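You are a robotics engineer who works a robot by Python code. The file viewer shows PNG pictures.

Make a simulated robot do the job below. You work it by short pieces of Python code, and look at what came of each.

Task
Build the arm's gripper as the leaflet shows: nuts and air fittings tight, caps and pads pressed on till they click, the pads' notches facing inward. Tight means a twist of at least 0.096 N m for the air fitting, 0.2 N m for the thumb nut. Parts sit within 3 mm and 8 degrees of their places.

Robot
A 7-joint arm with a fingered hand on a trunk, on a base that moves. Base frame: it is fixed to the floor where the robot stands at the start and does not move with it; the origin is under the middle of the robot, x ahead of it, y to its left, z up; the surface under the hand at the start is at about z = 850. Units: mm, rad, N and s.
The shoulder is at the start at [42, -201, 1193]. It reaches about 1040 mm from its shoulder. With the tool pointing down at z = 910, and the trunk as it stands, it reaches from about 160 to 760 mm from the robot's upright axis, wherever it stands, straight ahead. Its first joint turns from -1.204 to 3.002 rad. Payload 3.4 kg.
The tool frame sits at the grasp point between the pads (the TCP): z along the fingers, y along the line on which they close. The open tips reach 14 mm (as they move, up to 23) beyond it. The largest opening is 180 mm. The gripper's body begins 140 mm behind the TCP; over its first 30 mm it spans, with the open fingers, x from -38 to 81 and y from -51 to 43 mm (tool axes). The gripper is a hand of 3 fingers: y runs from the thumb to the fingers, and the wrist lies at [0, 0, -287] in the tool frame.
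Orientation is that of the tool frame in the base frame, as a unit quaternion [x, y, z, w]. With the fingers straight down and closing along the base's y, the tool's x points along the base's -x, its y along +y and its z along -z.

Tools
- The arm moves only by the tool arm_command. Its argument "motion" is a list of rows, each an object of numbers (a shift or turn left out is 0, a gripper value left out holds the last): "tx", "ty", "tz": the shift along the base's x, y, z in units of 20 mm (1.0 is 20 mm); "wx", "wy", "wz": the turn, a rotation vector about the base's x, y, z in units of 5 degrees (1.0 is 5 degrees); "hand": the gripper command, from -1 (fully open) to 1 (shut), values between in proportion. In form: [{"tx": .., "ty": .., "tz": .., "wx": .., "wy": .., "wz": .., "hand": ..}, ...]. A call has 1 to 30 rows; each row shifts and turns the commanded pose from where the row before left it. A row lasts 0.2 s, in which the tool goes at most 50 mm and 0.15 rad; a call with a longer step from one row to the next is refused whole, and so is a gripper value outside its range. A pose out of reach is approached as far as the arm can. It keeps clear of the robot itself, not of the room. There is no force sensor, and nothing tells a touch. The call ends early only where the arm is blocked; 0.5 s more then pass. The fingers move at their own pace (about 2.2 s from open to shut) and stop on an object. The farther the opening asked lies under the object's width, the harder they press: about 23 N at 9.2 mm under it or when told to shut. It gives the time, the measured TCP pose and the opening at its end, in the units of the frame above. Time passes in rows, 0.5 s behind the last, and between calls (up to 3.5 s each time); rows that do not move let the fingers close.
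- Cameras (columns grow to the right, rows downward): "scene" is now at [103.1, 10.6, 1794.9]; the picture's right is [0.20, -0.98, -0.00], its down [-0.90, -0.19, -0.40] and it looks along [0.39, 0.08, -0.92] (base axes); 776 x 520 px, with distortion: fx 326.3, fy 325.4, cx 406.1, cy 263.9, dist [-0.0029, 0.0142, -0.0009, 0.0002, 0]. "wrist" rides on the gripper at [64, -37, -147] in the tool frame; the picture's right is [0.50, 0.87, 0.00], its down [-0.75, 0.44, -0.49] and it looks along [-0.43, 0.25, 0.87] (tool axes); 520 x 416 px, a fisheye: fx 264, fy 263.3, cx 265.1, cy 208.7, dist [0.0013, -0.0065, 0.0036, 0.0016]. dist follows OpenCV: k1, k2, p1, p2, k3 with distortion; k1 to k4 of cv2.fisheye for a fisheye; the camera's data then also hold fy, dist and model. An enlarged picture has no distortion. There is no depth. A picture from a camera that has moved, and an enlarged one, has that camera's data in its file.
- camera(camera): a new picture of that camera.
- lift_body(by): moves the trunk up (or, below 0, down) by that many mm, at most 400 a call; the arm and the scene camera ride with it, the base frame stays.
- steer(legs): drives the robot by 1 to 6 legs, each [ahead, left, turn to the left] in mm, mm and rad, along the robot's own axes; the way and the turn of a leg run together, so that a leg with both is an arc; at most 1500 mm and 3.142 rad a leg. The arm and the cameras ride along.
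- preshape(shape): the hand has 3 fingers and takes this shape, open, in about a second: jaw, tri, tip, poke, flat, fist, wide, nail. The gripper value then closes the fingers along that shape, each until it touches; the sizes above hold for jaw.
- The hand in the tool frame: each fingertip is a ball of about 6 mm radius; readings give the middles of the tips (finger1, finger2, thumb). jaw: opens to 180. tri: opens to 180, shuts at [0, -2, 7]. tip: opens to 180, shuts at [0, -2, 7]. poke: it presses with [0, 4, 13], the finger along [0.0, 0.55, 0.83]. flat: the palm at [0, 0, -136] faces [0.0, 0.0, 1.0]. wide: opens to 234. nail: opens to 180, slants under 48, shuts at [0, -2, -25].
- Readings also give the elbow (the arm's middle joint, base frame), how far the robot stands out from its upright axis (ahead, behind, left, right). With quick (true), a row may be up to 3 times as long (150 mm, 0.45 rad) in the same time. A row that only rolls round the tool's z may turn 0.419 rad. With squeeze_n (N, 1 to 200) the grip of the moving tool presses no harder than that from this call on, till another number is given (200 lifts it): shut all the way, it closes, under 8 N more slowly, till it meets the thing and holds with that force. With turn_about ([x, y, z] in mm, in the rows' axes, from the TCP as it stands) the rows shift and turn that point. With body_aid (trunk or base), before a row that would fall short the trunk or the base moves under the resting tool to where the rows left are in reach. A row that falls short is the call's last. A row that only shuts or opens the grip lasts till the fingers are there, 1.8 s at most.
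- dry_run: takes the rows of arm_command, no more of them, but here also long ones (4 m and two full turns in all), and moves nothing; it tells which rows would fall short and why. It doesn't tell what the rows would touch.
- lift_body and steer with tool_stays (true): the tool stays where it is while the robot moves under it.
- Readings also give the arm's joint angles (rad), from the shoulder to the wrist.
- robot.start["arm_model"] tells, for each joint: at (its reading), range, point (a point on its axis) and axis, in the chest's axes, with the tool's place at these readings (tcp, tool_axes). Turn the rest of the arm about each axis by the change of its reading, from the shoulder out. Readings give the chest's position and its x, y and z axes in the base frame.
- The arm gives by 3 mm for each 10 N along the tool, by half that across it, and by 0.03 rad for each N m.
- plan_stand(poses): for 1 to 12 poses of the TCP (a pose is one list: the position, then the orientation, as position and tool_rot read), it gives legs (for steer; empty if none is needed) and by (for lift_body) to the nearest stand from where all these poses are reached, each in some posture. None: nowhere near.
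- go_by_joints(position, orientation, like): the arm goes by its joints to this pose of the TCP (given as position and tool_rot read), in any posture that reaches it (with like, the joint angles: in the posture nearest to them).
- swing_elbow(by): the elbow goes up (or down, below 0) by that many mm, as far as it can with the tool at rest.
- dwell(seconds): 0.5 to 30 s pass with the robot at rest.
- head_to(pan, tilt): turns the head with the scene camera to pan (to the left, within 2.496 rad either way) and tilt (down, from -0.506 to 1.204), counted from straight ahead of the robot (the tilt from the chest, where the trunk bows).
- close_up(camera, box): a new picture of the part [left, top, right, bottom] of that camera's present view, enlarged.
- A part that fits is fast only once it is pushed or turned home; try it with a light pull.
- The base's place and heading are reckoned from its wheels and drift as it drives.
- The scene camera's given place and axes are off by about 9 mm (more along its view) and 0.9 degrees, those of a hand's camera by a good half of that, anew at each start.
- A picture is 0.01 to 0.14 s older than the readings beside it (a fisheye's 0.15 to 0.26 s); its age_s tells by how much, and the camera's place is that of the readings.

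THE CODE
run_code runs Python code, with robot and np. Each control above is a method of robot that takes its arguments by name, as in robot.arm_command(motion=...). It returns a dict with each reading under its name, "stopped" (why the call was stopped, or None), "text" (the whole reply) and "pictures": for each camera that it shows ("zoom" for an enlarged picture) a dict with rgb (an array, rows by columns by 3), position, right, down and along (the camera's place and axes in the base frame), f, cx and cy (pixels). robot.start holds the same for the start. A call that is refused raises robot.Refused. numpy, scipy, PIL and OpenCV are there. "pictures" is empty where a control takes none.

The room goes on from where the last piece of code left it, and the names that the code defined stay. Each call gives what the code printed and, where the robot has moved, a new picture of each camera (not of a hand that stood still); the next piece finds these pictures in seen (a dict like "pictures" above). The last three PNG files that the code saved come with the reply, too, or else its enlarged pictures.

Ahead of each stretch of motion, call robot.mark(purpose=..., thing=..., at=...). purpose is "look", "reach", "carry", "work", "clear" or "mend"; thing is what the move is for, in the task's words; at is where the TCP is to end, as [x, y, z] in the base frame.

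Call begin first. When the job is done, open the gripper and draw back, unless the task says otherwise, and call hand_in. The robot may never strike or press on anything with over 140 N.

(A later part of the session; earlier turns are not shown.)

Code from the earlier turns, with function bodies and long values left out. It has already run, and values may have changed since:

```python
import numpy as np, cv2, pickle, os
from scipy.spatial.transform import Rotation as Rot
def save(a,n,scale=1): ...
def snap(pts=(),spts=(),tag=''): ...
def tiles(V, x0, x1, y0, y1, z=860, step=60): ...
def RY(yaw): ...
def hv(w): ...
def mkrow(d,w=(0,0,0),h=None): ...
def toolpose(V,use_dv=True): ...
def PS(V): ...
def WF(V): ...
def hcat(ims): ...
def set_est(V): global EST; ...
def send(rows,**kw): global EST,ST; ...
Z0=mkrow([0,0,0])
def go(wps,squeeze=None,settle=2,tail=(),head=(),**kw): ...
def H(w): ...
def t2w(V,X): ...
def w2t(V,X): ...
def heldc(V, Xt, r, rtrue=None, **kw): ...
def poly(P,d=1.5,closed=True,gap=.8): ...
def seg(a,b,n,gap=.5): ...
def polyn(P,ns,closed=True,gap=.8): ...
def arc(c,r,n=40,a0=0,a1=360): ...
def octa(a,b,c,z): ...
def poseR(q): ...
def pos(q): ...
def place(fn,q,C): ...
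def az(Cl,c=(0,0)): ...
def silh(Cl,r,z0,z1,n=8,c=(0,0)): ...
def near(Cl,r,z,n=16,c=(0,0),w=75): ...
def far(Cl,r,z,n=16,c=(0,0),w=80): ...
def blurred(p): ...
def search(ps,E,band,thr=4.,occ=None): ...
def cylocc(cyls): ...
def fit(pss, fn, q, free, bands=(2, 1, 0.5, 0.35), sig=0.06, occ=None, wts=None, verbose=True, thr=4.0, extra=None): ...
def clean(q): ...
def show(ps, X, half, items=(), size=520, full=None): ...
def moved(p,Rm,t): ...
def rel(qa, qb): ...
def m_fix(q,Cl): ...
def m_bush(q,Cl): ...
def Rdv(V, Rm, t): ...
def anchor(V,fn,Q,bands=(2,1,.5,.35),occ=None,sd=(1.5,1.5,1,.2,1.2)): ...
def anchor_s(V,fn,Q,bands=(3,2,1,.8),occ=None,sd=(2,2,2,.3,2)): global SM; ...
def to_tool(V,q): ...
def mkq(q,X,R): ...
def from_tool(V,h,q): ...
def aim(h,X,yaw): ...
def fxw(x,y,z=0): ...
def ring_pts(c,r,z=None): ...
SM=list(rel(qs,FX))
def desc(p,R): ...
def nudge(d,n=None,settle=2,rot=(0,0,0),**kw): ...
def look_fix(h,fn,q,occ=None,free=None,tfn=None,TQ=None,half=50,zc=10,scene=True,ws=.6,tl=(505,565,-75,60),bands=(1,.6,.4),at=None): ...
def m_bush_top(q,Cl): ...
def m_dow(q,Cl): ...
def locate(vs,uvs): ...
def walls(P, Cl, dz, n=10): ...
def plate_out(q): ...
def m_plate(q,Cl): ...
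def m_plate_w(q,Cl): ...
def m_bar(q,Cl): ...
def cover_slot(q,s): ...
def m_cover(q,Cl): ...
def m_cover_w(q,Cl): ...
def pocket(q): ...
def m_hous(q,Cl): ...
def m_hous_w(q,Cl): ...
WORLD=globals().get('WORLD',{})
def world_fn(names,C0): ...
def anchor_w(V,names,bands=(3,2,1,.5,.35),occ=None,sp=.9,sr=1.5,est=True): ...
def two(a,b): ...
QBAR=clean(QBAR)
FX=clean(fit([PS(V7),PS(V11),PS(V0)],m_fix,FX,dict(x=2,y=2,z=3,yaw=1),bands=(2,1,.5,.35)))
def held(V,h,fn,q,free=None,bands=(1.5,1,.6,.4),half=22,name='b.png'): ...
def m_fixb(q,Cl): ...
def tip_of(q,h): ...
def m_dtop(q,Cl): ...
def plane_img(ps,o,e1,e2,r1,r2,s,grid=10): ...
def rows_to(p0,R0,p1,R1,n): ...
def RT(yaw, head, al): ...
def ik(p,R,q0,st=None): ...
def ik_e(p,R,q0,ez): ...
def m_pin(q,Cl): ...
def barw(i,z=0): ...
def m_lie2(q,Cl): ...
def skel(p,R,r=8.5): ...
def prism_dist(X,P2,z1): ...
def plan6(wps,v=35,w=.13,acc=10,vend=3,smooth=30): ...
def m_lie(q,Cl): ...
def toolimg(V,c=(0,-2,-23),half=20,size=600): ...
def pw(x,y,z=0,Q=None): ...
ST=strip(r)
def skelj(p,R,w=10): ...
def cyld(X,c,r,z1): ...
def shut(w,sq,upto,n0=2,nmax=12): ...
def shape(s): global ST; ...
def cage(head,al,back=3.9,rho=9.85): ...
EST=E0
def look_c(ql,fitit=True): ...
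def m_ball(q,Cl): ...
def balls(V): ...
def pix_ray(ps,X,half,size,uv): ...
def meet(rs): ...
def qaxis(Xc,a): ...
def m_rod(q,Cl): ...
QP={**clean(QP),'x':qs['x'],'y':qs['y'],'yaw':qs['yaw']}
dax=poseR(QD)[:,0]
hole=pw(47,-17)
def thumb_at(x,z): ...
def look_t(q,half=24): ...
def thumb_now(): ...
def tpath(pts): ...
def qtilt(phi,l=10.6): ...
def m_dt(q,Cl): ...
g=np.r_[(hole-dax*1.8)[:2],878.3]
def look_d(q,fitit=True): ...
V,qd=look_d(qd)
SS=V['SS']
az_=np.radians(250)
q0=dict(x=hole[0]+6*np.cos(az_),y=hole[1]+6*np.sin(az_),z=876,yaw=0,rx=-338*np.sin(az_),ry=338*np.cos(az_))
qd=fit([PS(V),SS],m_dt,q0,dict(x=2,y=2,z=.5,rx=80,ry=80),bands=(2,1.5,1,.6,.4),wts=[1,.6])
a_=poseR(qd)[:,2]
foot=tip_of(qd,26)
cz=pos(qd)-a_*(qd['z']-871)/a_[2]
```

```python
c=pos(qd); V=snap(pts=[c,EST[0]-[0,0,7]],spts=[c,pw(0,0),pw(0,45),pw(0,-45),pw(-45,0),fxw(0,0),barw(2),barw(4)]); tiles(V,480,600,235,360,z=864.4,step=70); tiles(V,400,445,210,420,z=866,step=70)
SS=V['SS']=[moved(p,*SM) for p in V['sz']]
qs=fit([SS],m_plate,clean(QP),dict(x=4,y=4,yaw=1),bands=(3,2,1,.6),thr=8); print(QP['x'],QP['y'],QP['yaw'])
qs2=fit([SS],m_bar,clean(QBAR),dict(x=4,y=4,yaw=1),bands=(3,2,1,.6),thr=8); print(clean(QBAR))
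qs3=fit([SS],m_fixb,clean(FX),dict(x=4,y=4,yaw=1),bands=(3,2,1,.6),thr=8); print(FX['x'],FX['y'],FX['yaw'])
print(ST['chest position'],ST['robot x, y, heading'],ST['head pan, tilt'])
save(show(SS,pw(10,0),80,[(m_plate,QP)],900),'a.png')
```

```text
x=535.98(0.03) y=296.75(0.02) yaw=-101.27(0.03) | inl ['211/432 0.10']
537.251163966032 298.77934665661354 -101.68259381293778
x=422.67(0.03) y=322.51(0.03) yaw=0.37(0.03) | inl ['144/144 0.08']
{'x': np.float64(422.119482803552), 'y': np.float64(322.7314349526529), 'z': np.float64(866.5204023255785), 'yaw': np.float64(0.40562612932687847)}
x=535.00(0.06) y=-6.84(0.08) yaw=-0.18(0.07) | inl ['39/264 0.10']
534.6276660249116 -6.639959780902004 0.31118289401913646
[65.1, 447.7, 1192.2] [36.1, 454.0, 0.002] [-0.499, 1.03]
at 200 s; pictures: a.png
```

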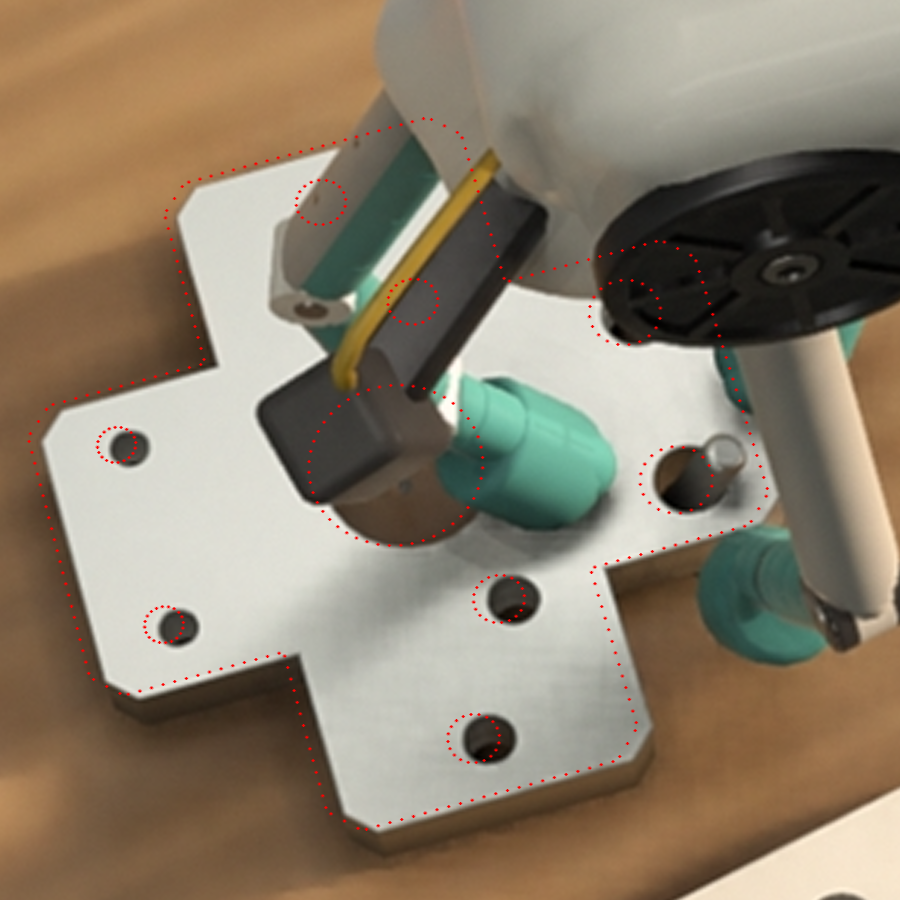

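```python
anchor_s(V,m_bar,QBAR,sd=(1,1,.1,.05,.3)); SS=V['SS']
qs=fit([SS],m_plate,clean(qs),dict(x=4,y=4,yaw=1),bands=(2,1,.6),thr=8)
def set_plate(q):
    global QP,hole
    QP={**clean(QP),'x':q['x'],'y':q['y'],'yaw':q['yaw']}; WORLD['plate']=(WORLD['plate'][0],QP); hole=pw(47,-17)
set_plate(qs); V['dv']=None; anchor_w(V,['plate'],sp=1.5,sr=2.5)
q0=dict(x=hole[0]+6.7*np.cos(az_),y=hole[1]+6.7*np.sin(az_),z=876,yaw=0,rx=-338*np.sin(az_),ry=338*np.cos(az_))
qd=fit([PS(V),SS],m_dt,q0,dict(x=2,y=2,z=.5,rx=80,ry=80),bands=(2,1.5,1,.6,.4),wts=[1,.6])
a_=poseR(qd)[:,2]; foot=tip_of(qd,26); print('lean',np.degrees(np.arccos(a_[2])),'az',np.degrees(np.arctan2(a_[1],a_[0])),'foot',foot,foot-hole)
cz=pos(qd)-a_*(qd['z']-871.4)/a_[2]; print('axis at ball height',cz,cz-hole,cz-EST[0])
g=np.r_[cz[:2],878.6]
robot.mark(purpose='mend',thing='dowel',at=list(map(float,g)))
send([mkrow((g-EST[0])/2,h=hv(20)),mkrow((g-EST[0])/2)]+[Z0]*3,squeeze_n=3)
V,qd=look_d(qd); a_=poseR(qd)[:,2]; cz=pos(qd)-a_*(qd['z']-EST[0][2]+7)/a_[2]; print(cz-EST[0],w2t(V,cz))
```

```text
x=422.67(0.05) y=322.51(0.05) z=866.52(0.10) yaw=0.39(0.03) rx=0.01(0.30) ry=-0.00(0.30) | inl ['144/144 0.08']
x=535.44(0.03) y=297.01(0.02) yaw=-101.25(0.03) | inl ['211/432 0.10']
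x=468.80(0.30) y=322.28(0.31) z=1032.73(0.18) yaw=0.08(0.05) rx=-0.00(1.59) ry=0.02(1.76) | inl ['254/432 0.09']
x=506.74(0.11) y=247.87(0.18) z=876.07(0.35) rx=301.60(31.93) ry=-126.40(9.05) | inl ['47/58 0.06', '22/58 0.10']
lean 18.73685860066507 az -112.73823735672441 foot [509.97 255.57 851.44] [  0.37   1.34 -12.98]
axis at ball height [507.35 249.33 871.4 ] [-2.24 -4.9   6.97] [-0.16 -4.77 -7.47]
t 201.0 pos [508.3, 250.0, 878.4] yaw -90.1 lean(mrad) -1 4 w 18.8 q [1.742, 1.014, -1.756, 2.302, 1.541, -1.461, 1.29] stopped None
   read-est [ 0.95  0.67 -0.2 ] rot [0.16 0.87 1.18]
x=470.89(0.28) y=315.20(0.29) z=1028.76(0.17) yaw=0.07(0.04) rx=0.66(1.55) ry=0.27(1.66) | inl ['243/432 0.09']
[508.03 249.43 878.11] yaw -90.15 tilt [3.07 0.49] [[13.7, 7.5, 6.7], [-13.6, 7.5, 7.3], [0.6, -16.0, 8.3]] [-1.57 -4.8  13.68]
x=506.44(0.11) y=247.87(0.16) z=876.07(0.30) rx=327.24(35.11) ry=-145.18(10.01) | inl ['38/58 0.10']
[-0.84  0.14 -7.  ] [ 0.12 -0.84  7.  ]
at 201 s; pictures: scene, wrist, a.png
```

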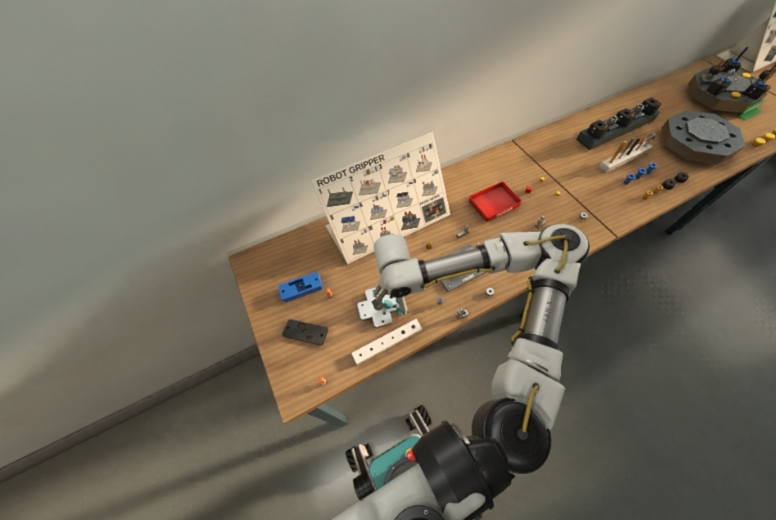

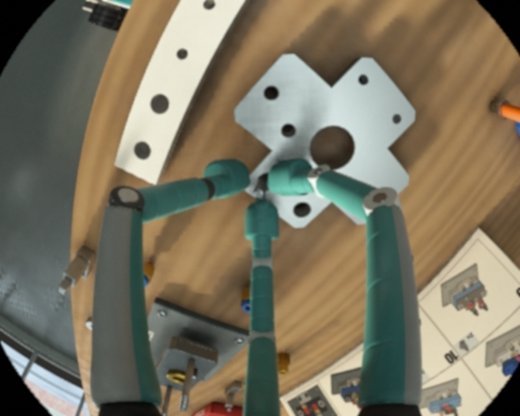

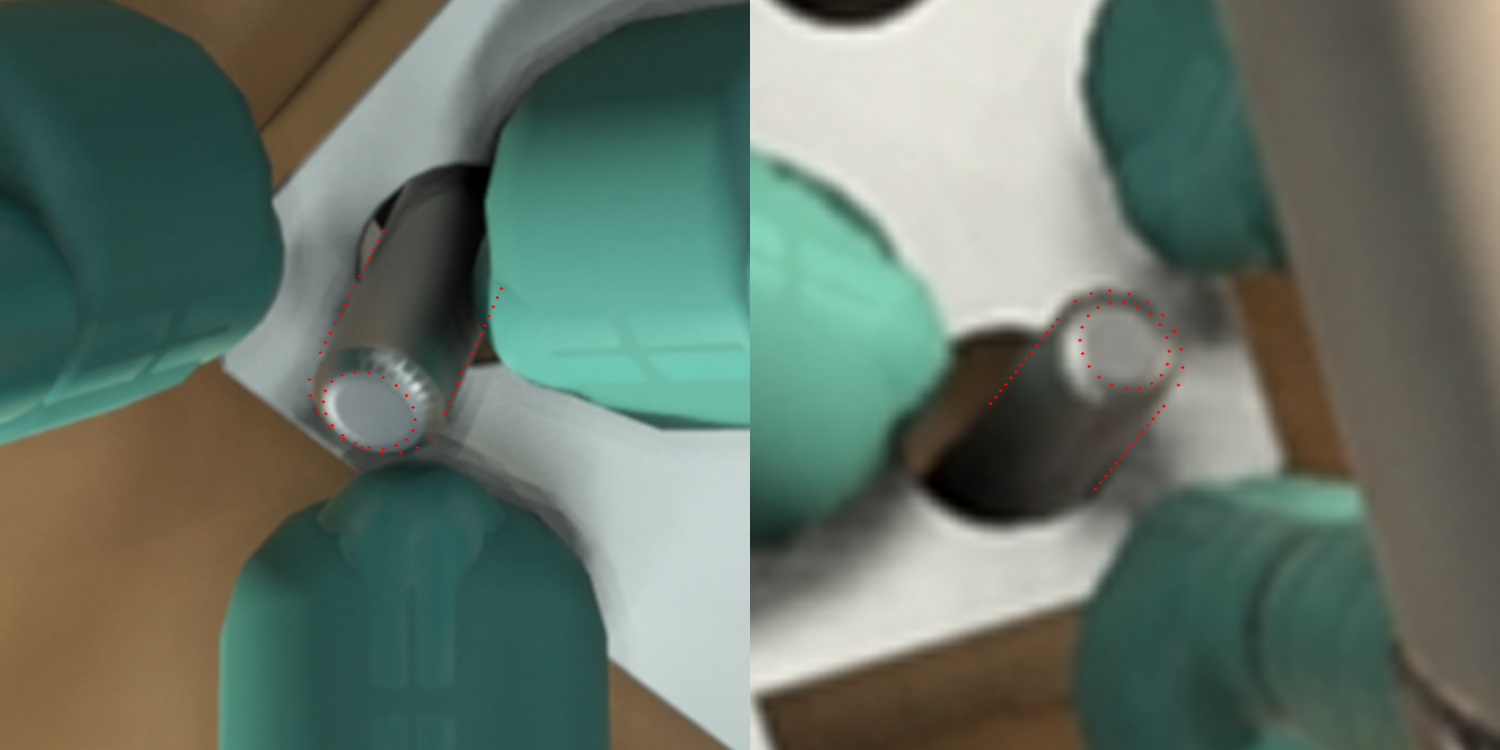

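```python
robot.mark(purpose='mend',thing='dowel',at=[509.7,255.2,878.6])
send([H(6),Z0,Z0,Z0],squeeze_n=3); print(ST['fingertips'])
d=np.array([509.7,255.1,878.6])-EST[0]
send([mkrow(d*a) for a in (.15,.3,.3,.25)]+[Z0]*3); print(ST['fingertips'])
q0=dict(x=EST[0][0],y=EST[0][1],z=876.5,yaw=0,rx=0,ry=0)
V,qd=look_d(q0,fitit=False); save(toolimg(V,(0,0,4),14,600),'b.png')
```

```text
t 202.8 pos [508.3, 250.0, 878.3] yaw -90.1 lean(mrad) -1 4 w 7.8 q [1.742, 1.014, -1.756, 2.302, 1.541, -1.461, 1.29] stopped None
   read-est [0.27 0.57 0.19] rot [1.17 0.91 1.28]
[[8.3, 4.4, 8.3], [-8.0, 4.6, 6.7], [0.5, -9.2, 6.5]]
t 204.4 pos [509.1, 254.2, 878.2] yaw -90.1 lean(mrad) -3 3 w 7.6 q [1.74, 1.0, -1.754, 2.299, 1.541, -1.461, 1.3] stopped None
   read-est [-0.6 -0.9 -0.4] rot [-0.24  2.33  1.28]
[[8.3, 4.4, 8.3], [-8.0, 4.6, 6.7], [0.5, -9.2, 6.5]]
x=475.34(0.28) y=320.04(0.29) z=1030.77(0.17) yaw=0.06(0.04) rx=0.34(1.54) ry=-0.17(1.64) | inl ['238/432 0.09']
[508.97 253.98 878.59] yaw -90.18 tilt [1.7  0.34] [[8.3, 4.4, 8.3], [-8.0, 4.6, 6.7], [0.5, -9.2, 6.5]] [-0.62 -0.24 14.16]
at 204 s; pictures: scene, wrist, a.png, b.png
```

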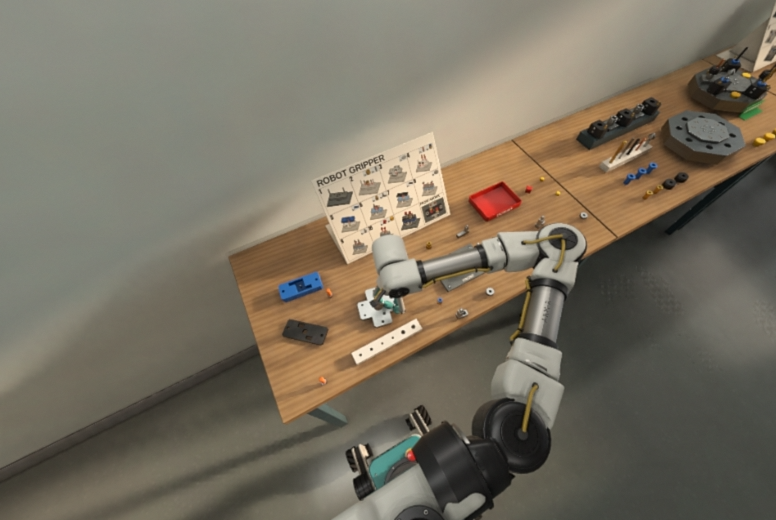

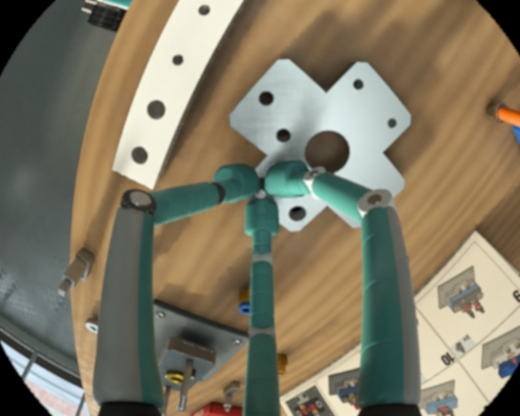

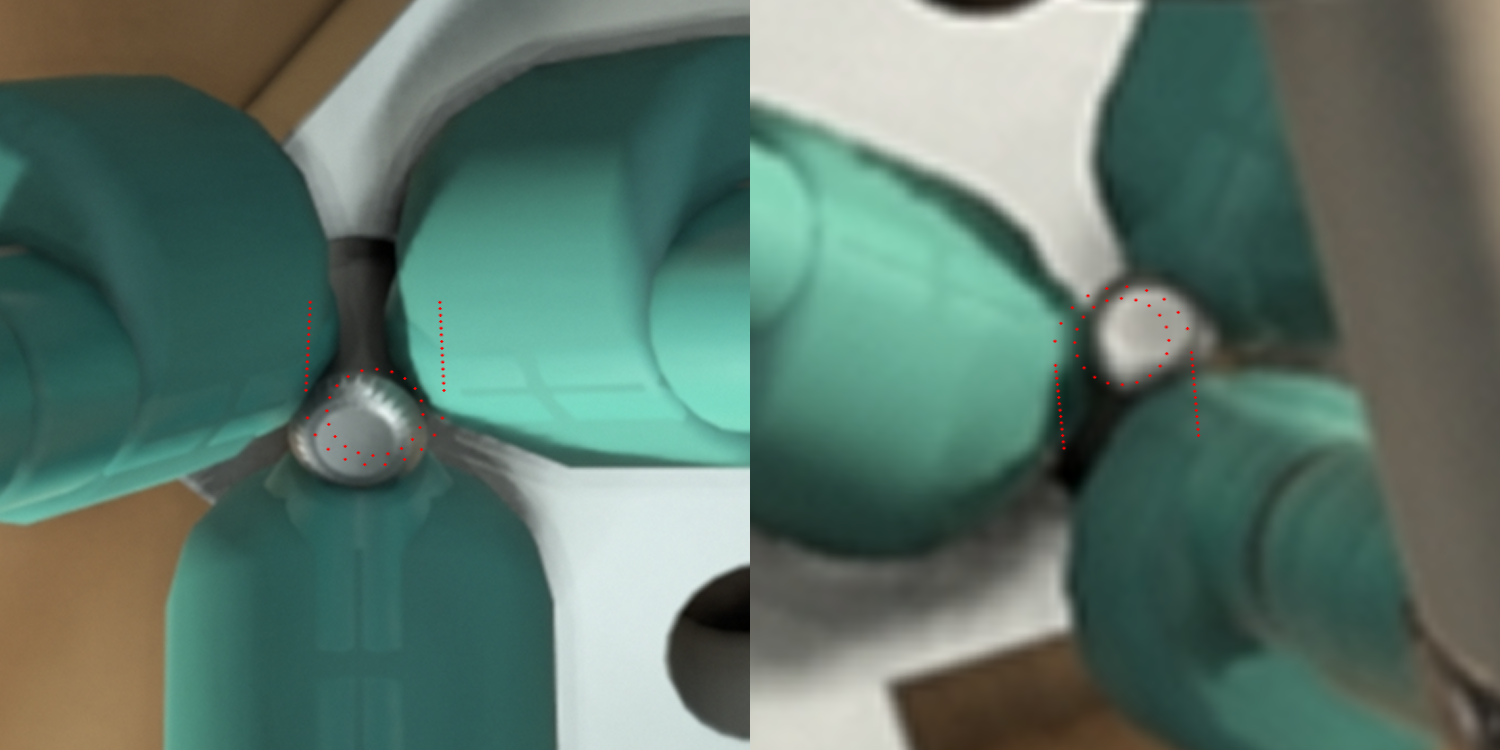

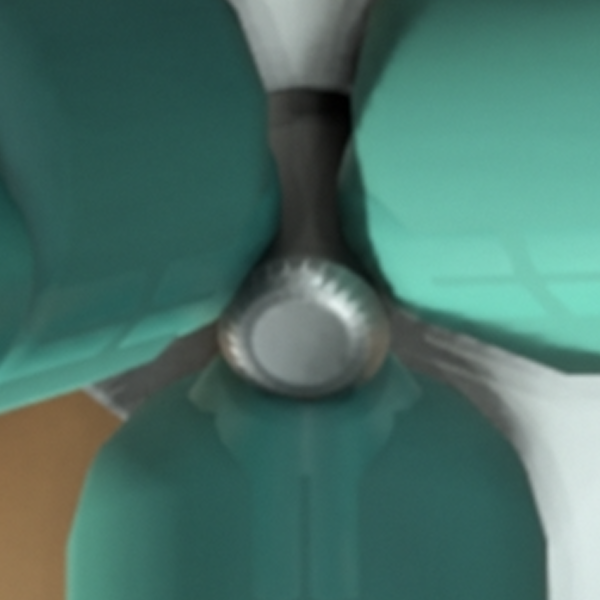

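```python
d=np.array([np.cos(np.radians(67)),np.sin(np.radians(67)),0])*2.8
robot.mark(purpose='mend',thing='dowel',at=list(map(float,EST[0]+d)))
send([mkrow(d*.5),mkrow(d*.5),Z0,Z0,H(14),Z0,Z0]); print(ST['fingertips'])
q0=dict(x=hole[0]+.9,y=hole[1]+2.1,z=876.45,yaw=0,rx=0,ry=0)
V,qd=look_d(q0); print(w2t(V,pos(qd)),pos(qd)-hole)
```

```text
t 206.3 pos [510.6, 258.9, 877.1] yaw -90.1 lean(mrad) -1 4 w 13.9 q [1.738, 0.99, -1.752, 2.293, 1.541, -1.461, 1.306] stopped None
   read-est [ 0.54  2.34 -1.49] rot [2.54 1.06 1.64]
[[10.2, 4.5, 6.0], [-10.2, 4.9, 7.0], [0.4, -11.8, 7.9]]
x=474.41(0.30) y=327.05(0.30) z=1029.90(0.17) yaw=0.07(0.04) rx=1.53(1.60) ry=0.24(1.74) | inl ['240/432 0.08']
[510.6  257.79 878.54] yaw -90.16 tilt [3.22 1.1 ] [[10.2, 4.5, 6.0], [-10.2, 4.9, 7.0], [0.4, -11.8, 7.9]] [ 1.01  3.56 14.11]
x=510.39(0.18) y=256.30(0.20) z=876.46(0.30) rx=17.37(67.07) ry=-89.02(25.81) | inl ['20/58 0.12']
[-1.49 -0.21  2.08] [ 0.8   2.07 12.03]
at 206 s; pictures: scene, wrist, a.png
```

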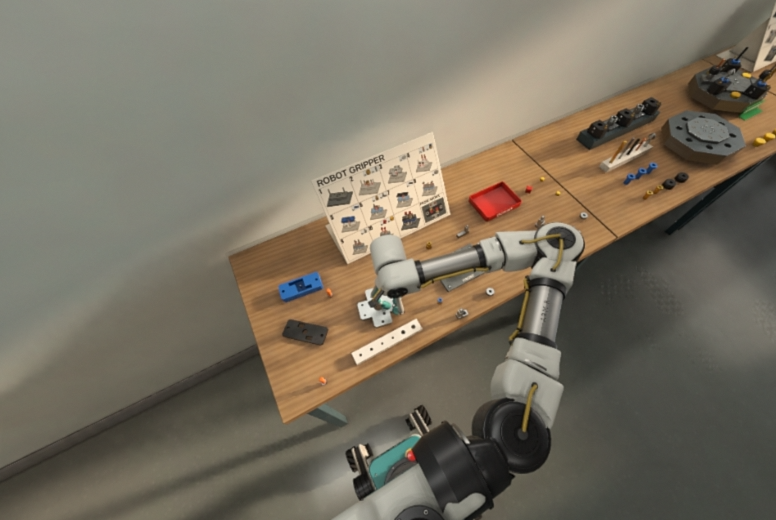

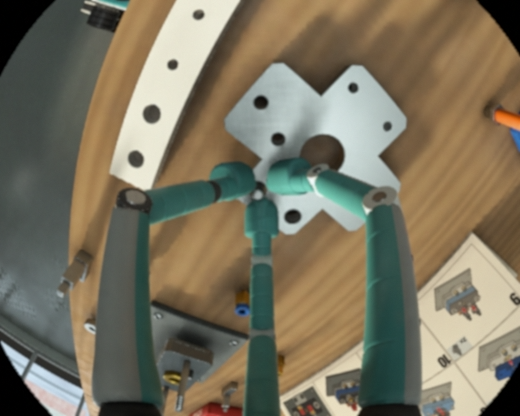

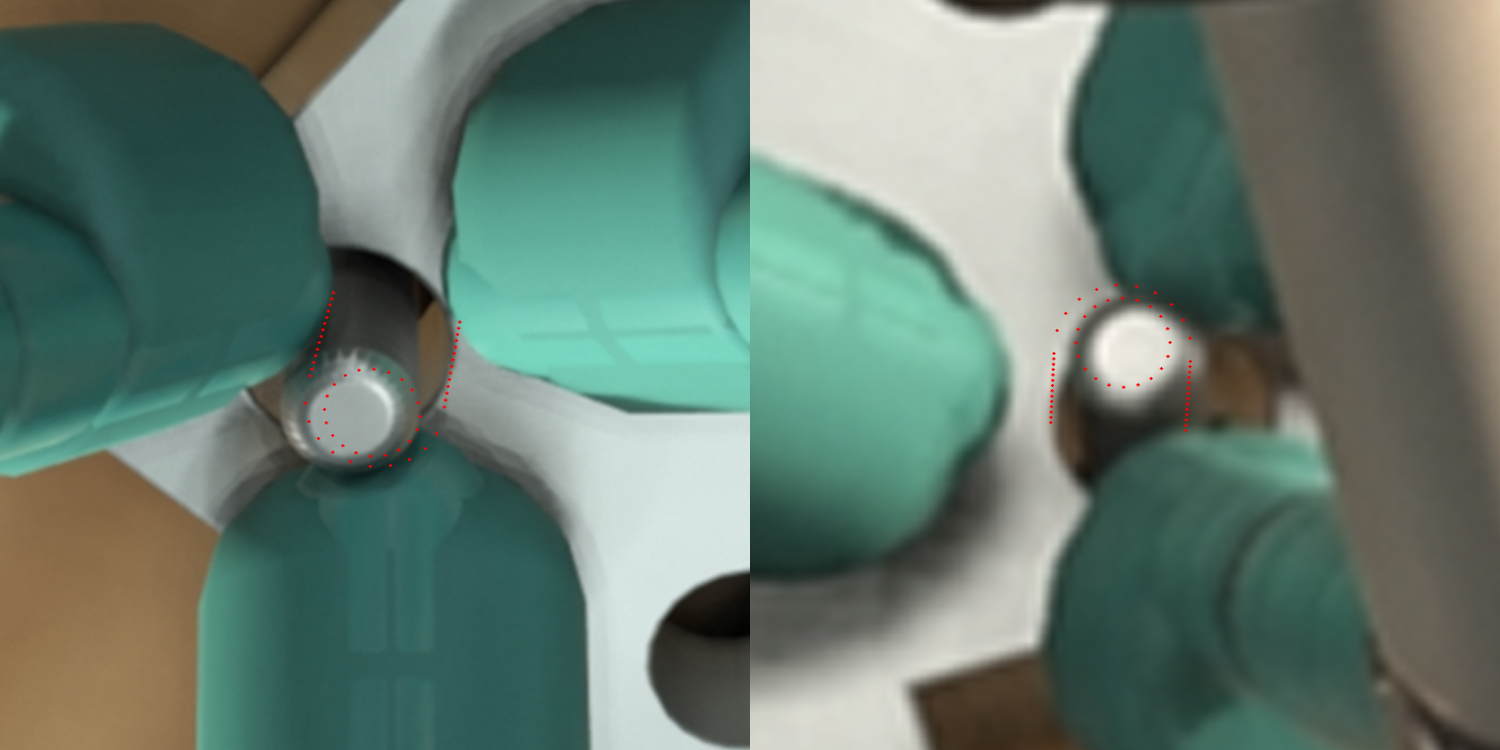

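```python
qd=fit([PS(V)],m_dt,dict(x=hole[0]-.3,y=hole[1]+1.5,z=876.45,yaw=0,rx=0,ry=0),dict(x=2,y=2,z=.1,rx=10,ry=10),bands=(1,.6,.4)); print(pos(qd)-hole)
g=np.r_[pos(qd)[:2],878.2]
robot.mark(purpose='mend',thing='dowel',at=list(map(float,g)))
nudge(g-EST[0],n=2,settle=3)
V,_=look_d(qd,fitit=False); qd=fit([PS(V)],m_dt,clean(qd),dict(x=2,y=2,z=.1,rx=10,ry=10),bands=(1,.6,.4)); print(w2t(V,pos(qd)),pos(qd)-hole)
```

```text
x=509.14(0.07) y=255.53(0.09) z=876.45(0.10) rx=2.53(9.58) ry=-4.75(8.96) | inl ['31/58 0.09']
[-0.45  1.3  12.02]
t 207.6 pos [509.8, 257.3, 877.4] yaw -90.1 lean(mrad) -1 4 w 13.7 q [1.738, 0.998, -1.751, 2.299, 1.541, -1.461, 1.302] stopped None
   read-est [ 0.66  1.77 -0.8 ] rot [1.02 0.3  1.44]
x=474.30(0.28) y=324.59(0.29) z=1030.43(0.17) yaw=0.13(0.04) rx=0.93(1.54) ry=-0.02(1.65) | inl ['233/432 0.08']
[509.1  255.21 878.42] yaw -90.14 tilt [2.83 1.33] [[10.2, 4.5, 6.0], [-10.4, 6.2, 7.2], [-0.4, -11.2, 7.2]] [-0.49  0.98 13.99]
x=509.19(0.07) y=255.59(0.09) z=876.45(0.10) rx=3.02(9.87) ry=-5.40(9.77) | inl ['27/58 0.08']
[0.37 0.09 1.97] [-0.4   1.36 12.02]
at 208 s; pictures: scene, wrist, a.png
```

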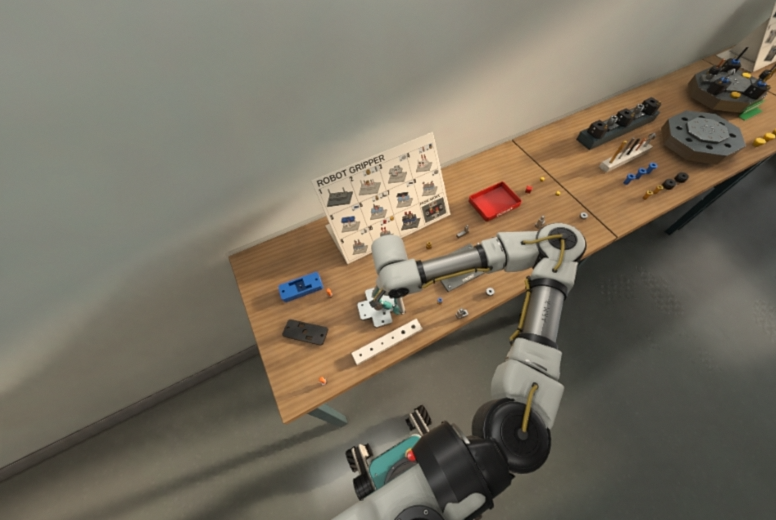

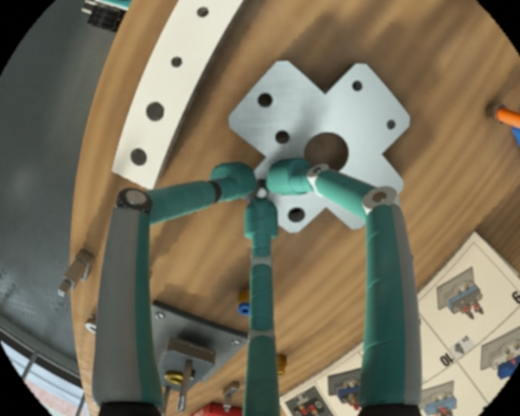

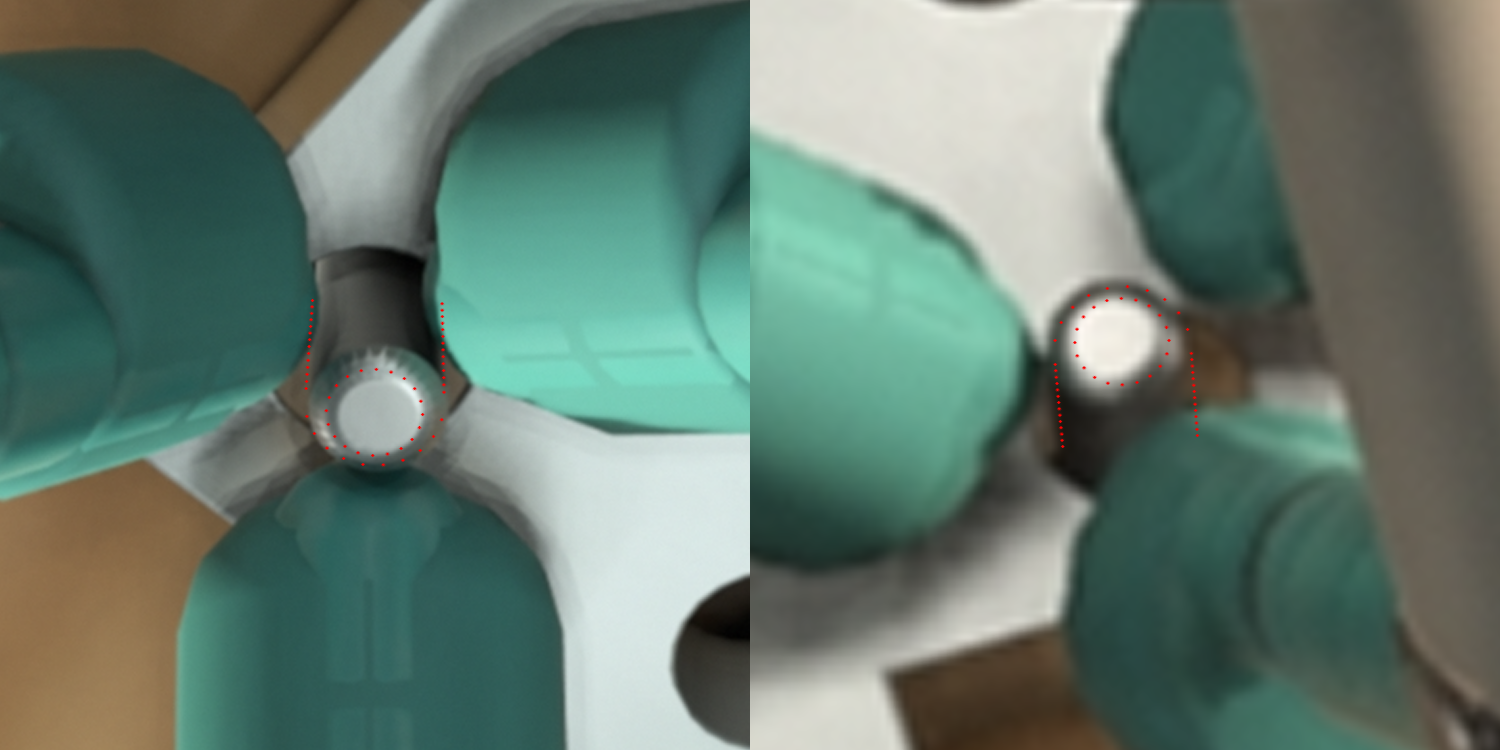

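```python
robot.mark(purpose='mend',thing='dowel',at=list(map(float,EST[0]+[0,0,10])))
send([H(6),Z0,Z0,Z0],squeeze_n=3); print(ST['fingertips'])
send([mkrow([0,0,z]) for z in (2,4,4)]+[Z0]*3)
hD=(np.array([0,0,2.]),RY(-90).as_matrix().T)
V,_=look_d(dict(x=EST[0][0],y=EST[0][1],z=EST[0][2]-2),fitit=False)
qd=fit([PS(V),V['SS']],m_dt,from_tool(V,hD,qd),dict(x=1,y=1,z=1.5,rx=30,ry=30),bands=(1,.6,.4),wts=[1,.5]); print(w2t(V,pos(qd)))
save(toolimg(V,(0,0,4),14,600),'b.png')
```

```text
t 208.8 pos [509.8, 257.4, 877.2] yaw -90.1 lean(mrad) -1 4 w 11.2 q [1.738, 0.998, -1.752, 2.299, 1.541, -1.461, 1.302] stopped None
   read-est [ 0.7   2.19 -1.22] rot [1.42 0.08 0.96]
[[8.9, 3.0, 6.2], [-7.7, 5.1, 5.9], [-0.4, -8.3, 6.1]]
t 210.1 pos [510.6, 256.6, 887.4] yaw -90.1 lean(mrad) -1 4 w 11.1 q [1.754, 0.998, -1.737, 2.299, 1.566, -1.477, 1.302] stopped None
   read-est [ 1.5   1.39 -1.02] rot [1.42 0.08 0.96]
x=474.65(0.30) y=324.85(0.30) z=1042.42(0.17) yaw=0.02(0.04) rx=1.69(1.57) ry=-0.03(1.68) | inl ['249/432 0.08']
[509.45 255.67 888.4 ] yaw -90.17 tilt [3.83 0.54] [[8.9, 3.0, 6.2], [-8.1, 4.4, 5.8], [-0.4, -8.3, 6.1]] [-0.15  1.44 23.98]
x=509.32(0.21) y=255.65(0.31) z=886.64(0.74) rx=2.51(28.31) ry=0.35(28.35) | inl ['16/58 0.11', '7/58 0.08']
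[-0.02 -0.13  1.77]
at 210 s; pictures: scene, wrist, a.png, b.png
```

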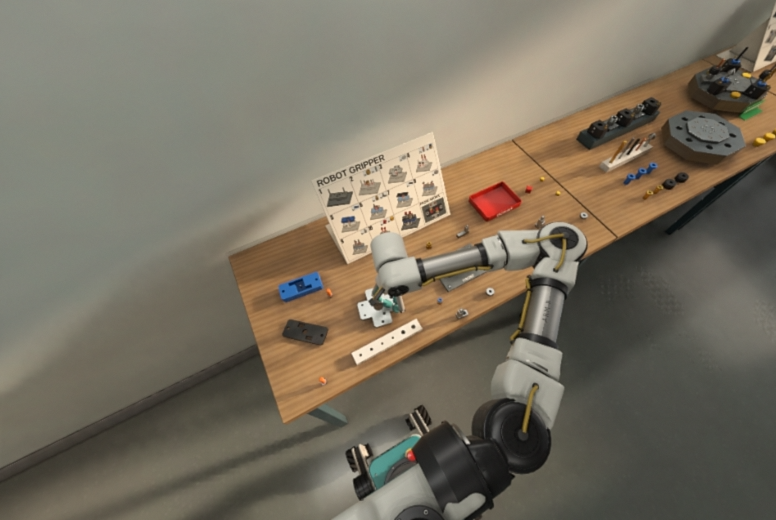

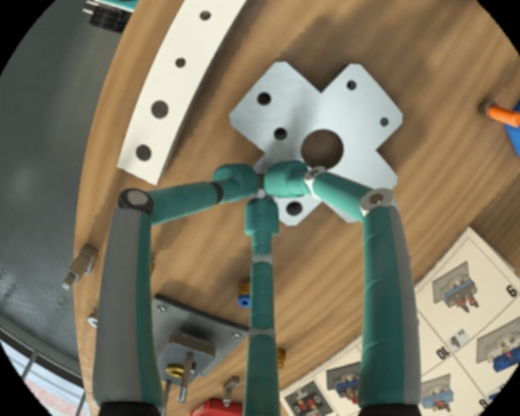

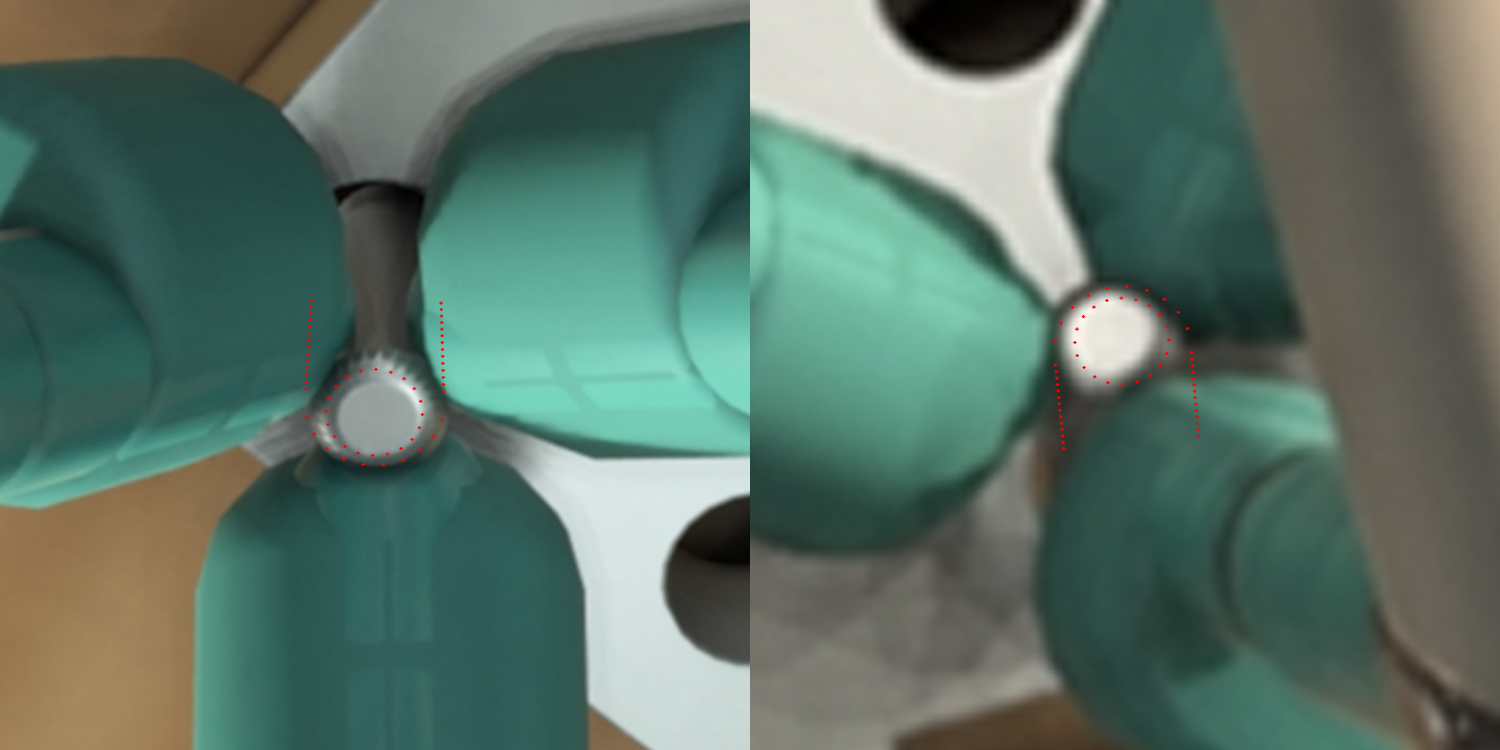

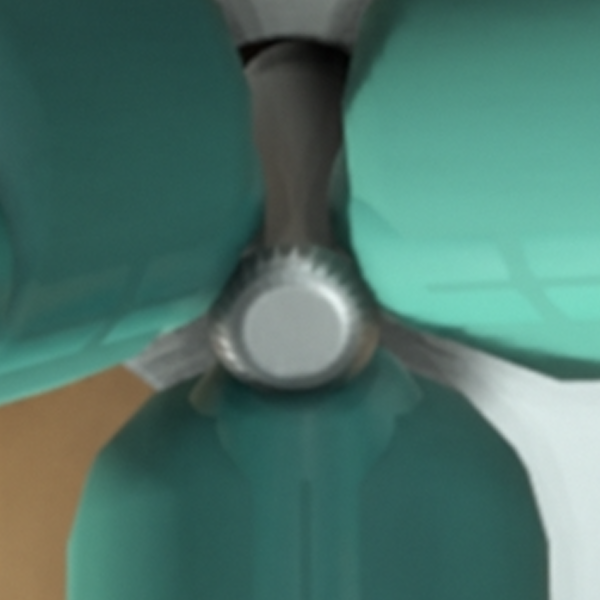

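```python
hD=(np.array([0,-.1,1.9]),RY(-90).as_matrix().T); HB=fxw(11,-30)
g=aim(hD,HB+[0,0,26+6.5],-90); print(g)
robot.mark(purpose='carry',thing='dowel',at=list(map(float,g)))
go([[509.5,255.7,925],[580,70,968],[g[0]+2,g[1]+2,962],g],yaw=-90,v=32,acc=8,vend=3,rnd=30,settle=3); print(ST['fingertips'])
def m_dh(q,Cl): return np.vstack([arc((0,0,0),2.75,20),far(Cl,4,-1.2,10,w=85),near(Cl,4,-24.8,10,w=40)])
V,qd=look_fix(hD,m_dh,qd,free=dict(x=1,y=1,z=1,rx=30,ry=30),at=HB+[0,0,15],half=35,zc=15); print('tip',tip_of(qd,26)-HB)
save(toolimg(V,(0,0,4),14,600),'b.png')
```

```text
[545.89 -36.58 929.49]
t 214.5 pos [545.2, -37.4, 927.2] yaw -90.1 lean(mrad) -4 -7 w 9.3 q [1.803, 1.377, -1.684, 1.895, 1.604, -1.611, 0.522] stopped None
   read-est [-0.69 -0.82 -2.29] rot [-7.07  4.24 -1.41]
[[8.9, 3.0, 6.2], [-7.4, 4.5, 6.3], [-0.2, -9.0, 7.5]]
x=534.95(0.02) y=-4.87(0.03) z=895.85(0.10) yaw=0.36(0.04) rx=-0.43(0.85) ry=0.41(0.74) | inl ['192/296 0.06']
tool [545.72 -38.4  928.14] yaw -90.15 tilt [-6.65  3.67] vs est [-0.17 -1.82 -1.35] vs cam [-0.36 -1.79 -0.76]
x=533.98(0.29) y=-6.27(0.31) z=895.25(0.68) yaw=0.32(0.07) rx=0.04(1.34) ry=2.06(1.37) | inl ['189/296 0.08']
x=545.94(0.23) y=-38.57(0.41) z=926.34(0.86) rx=-5.36(11.85) ry=2.26(27.70) | inl ['21/40 0.09']
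x=545.94(0.20) y=-38.52(0.34) z=926.46(0.71) rx=-5.34(10.60) ry=1.16(27.16) | inl ['19/40 0.07', '8/40 0.11']
part in fixture [ 11.13 -31.94  31.36] in tool [-0.11  0.22  1.69]
tip [ 0.12 -2.08  5.36]
at 215 s; pictures: scene, wrist, a.png, b.png
```

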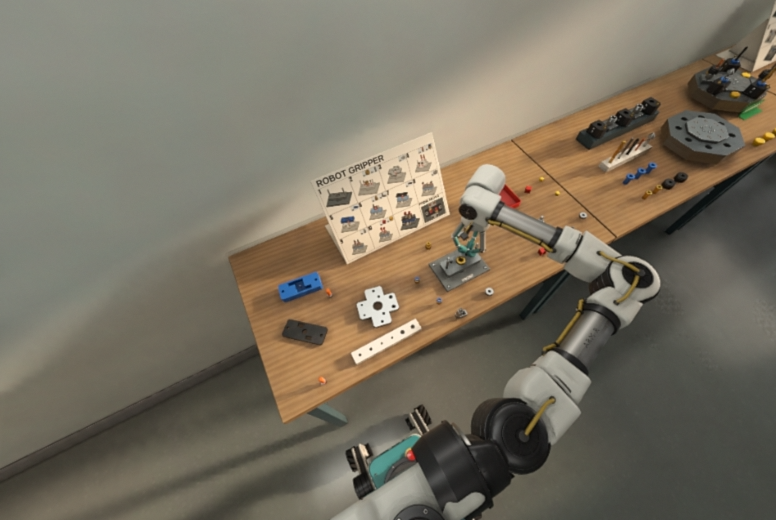

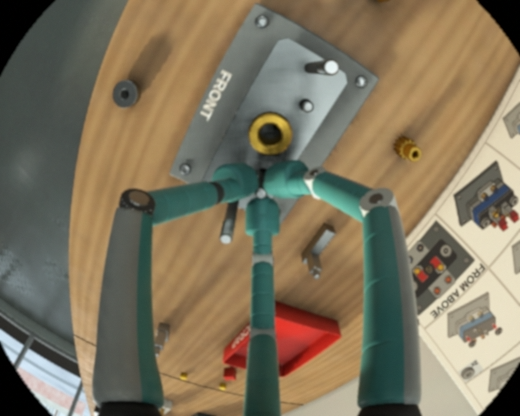

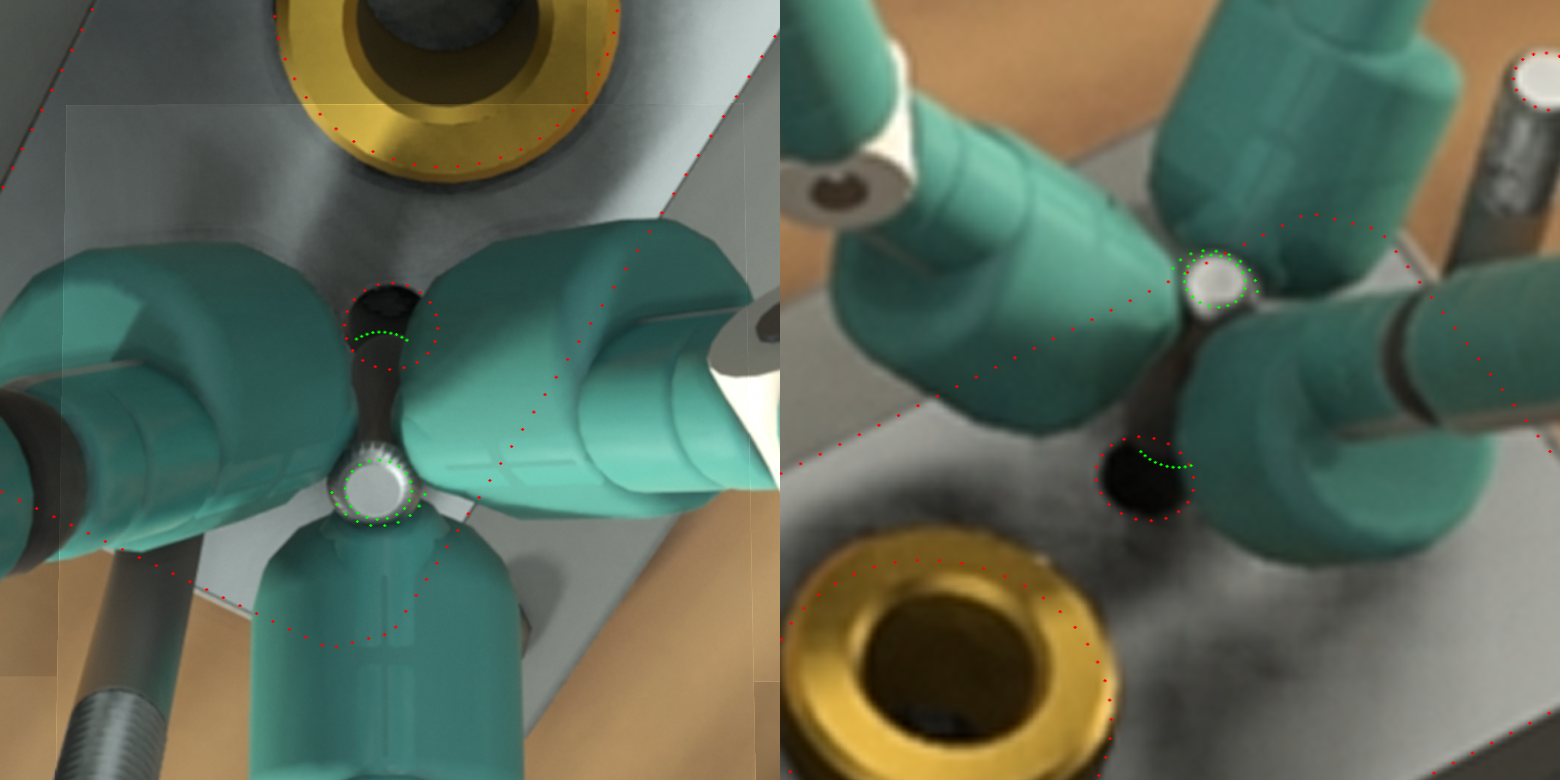

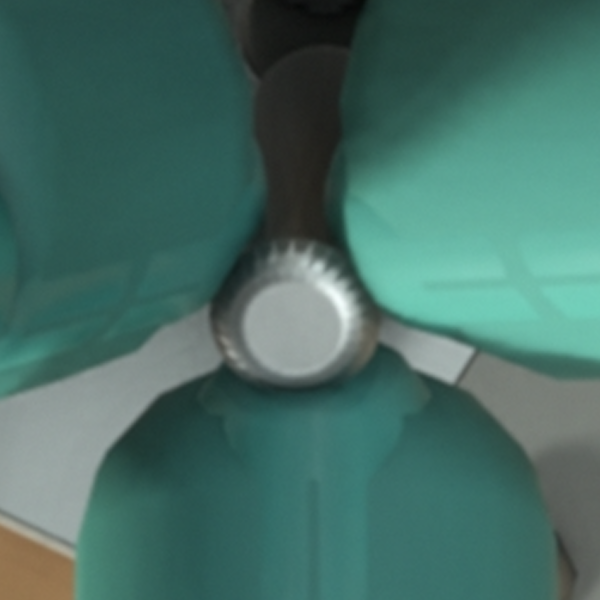

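```python
def m_dh(q,Cl): return np.vstack([arc((0,0,0),2.75,20),far(Cl,4,-1.2,10,w=85),near(Cl,4,-24.8,14,w=70),silh(Cl,4,-24.5,-17,8)])
q0=mkq(qd,pos(qd),Rot.from_rotvec([.035,-.06,0]).as_matrix())
qd=fit([PS(V),V['SS']],m_dh,q0,dict(x=1,y=1,z=.6,rx=60,ry=60),bands=(1,.6,.4),wts=[1,.6],thr=2.5); print('tip',tip_of(qd,26)-HB,'top',pos(qd)-HB)
ims=[show(ps,HB+[0,0,16],13,[(m_dh,qd),(m_fix,FX)],750) for ps in (PS(V),V['SS'])]
save((255*(hcat(ims)/255.)**.55).astype(np.uint8),'a.png')
```

```text
x=545.94(0.16) y=-38.53(0.27) z=926.49(0.52) rx=11.86(8.86) ry=-39.50(7.50) | inl ['23/60 0.05', '10/60 0.13']
tip [ 1.18 -1.64  5.42] top [ 0.15 -1.95 31.4 ]
at 215 s; pictures: a.png
```

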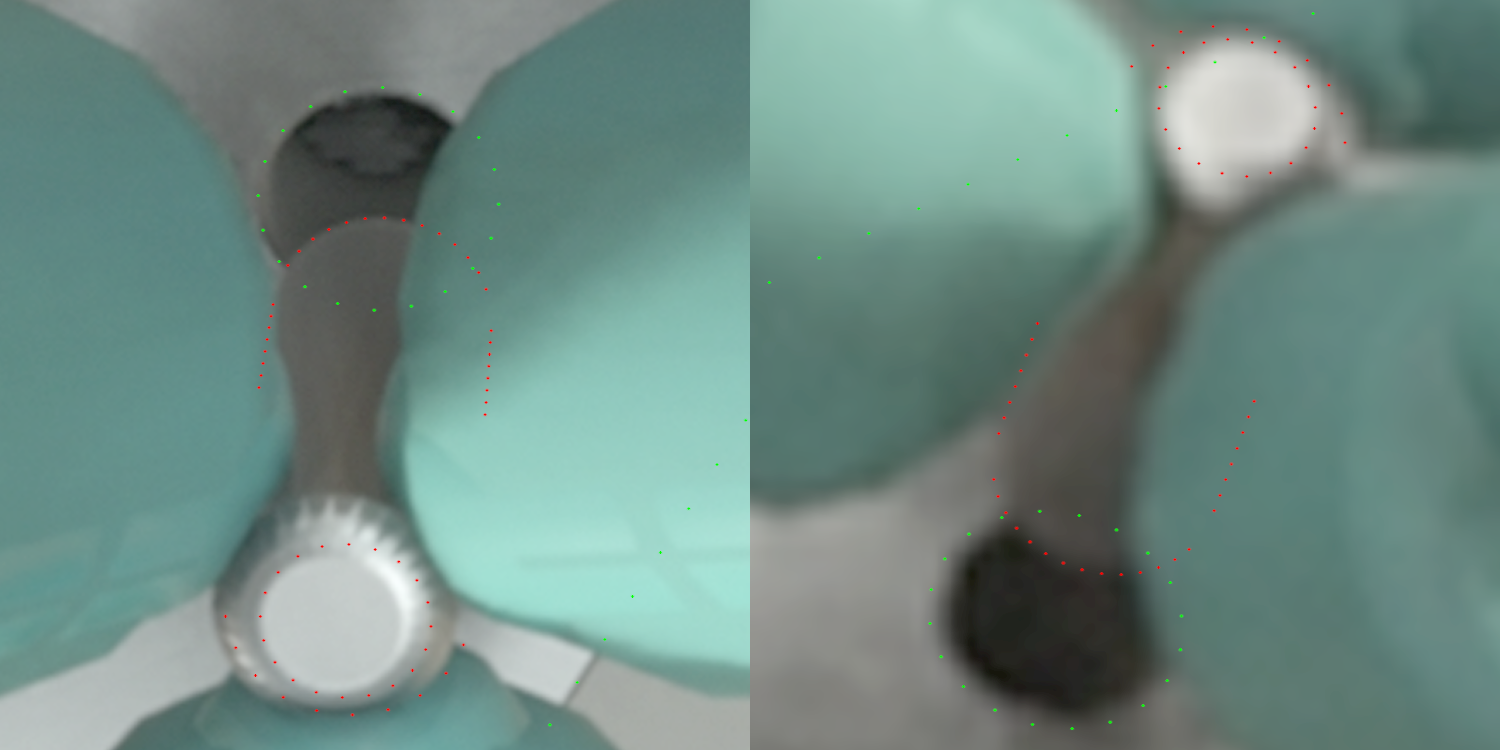

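```python
hD=to_tool(V,qd)
robot.mark(purpose='carry',thing='dowel',at=list(map(float,HB+[0,0,14])))
send([mkrow([-.6,1.0,-1]),mkrow([-.45,.7,-1.5]),mkrow([0,0,-1])]+[Z0]*3)
V,qd=look_fix(hD,m_dh,qd,free=dict(x=.6,y=.6,z=.4,rx=10,ry=10),at=HB+[0,0,13],half=18,zc=15); print('tip',tip_of(qd,26)-HB)
```

```text
t 215.8 pos [544.8, -36.0, 925.2] yaw -90.1 lean(mrad) -4 -7 w 9.2 q [1.796, 1.377, -1.684, 1.902, 1.602, -1.604, 0.527] stopped None
   read-est [0.13 0.7  0.56] rot [-0.41  0.59  1.21]
x=535.47(0.02) y=-5.99(0.03) z=896.17(0.08) yaw=0.41(0.04) rx=-0.78(0.88) ry=0.42(0.72) | inl ['200/296 0.07']
tool [545.47 -36.13 925.35] yaw -90.15 tilt [-6.73  3.48] vs est [0.79 0.56 0.7 ] vs cam [-0.9  -0.69 -1.09]
x=534.62(0.29) y=-6.56(0.30) z=895.28(0.67) yaw=0.31(0.07) rx=0.21(1.32) ry=1.02(1.32) | inl ['182/296 0.08']
x=545.72(0.12) y=-36.27(0.19) z=923.69(0.37) rx=10.93(6.21) ry=-39.83(5.39) | inl ['24/60 0.06']
x=545.73(0.12) y=-36.27(0.19) z=923.71(0.36) rx=11.12(6.26) ry=-39.39(5.46) | inl ['22/60 0.05', '7/60 0.10']
part in fixture [ 10.94 -29.69  28.61] in tool [-0.13  0.27  1.64]
tip [0.96 0.59 2.63]
at 216 s; pictures: scene, wrist, a.png
```

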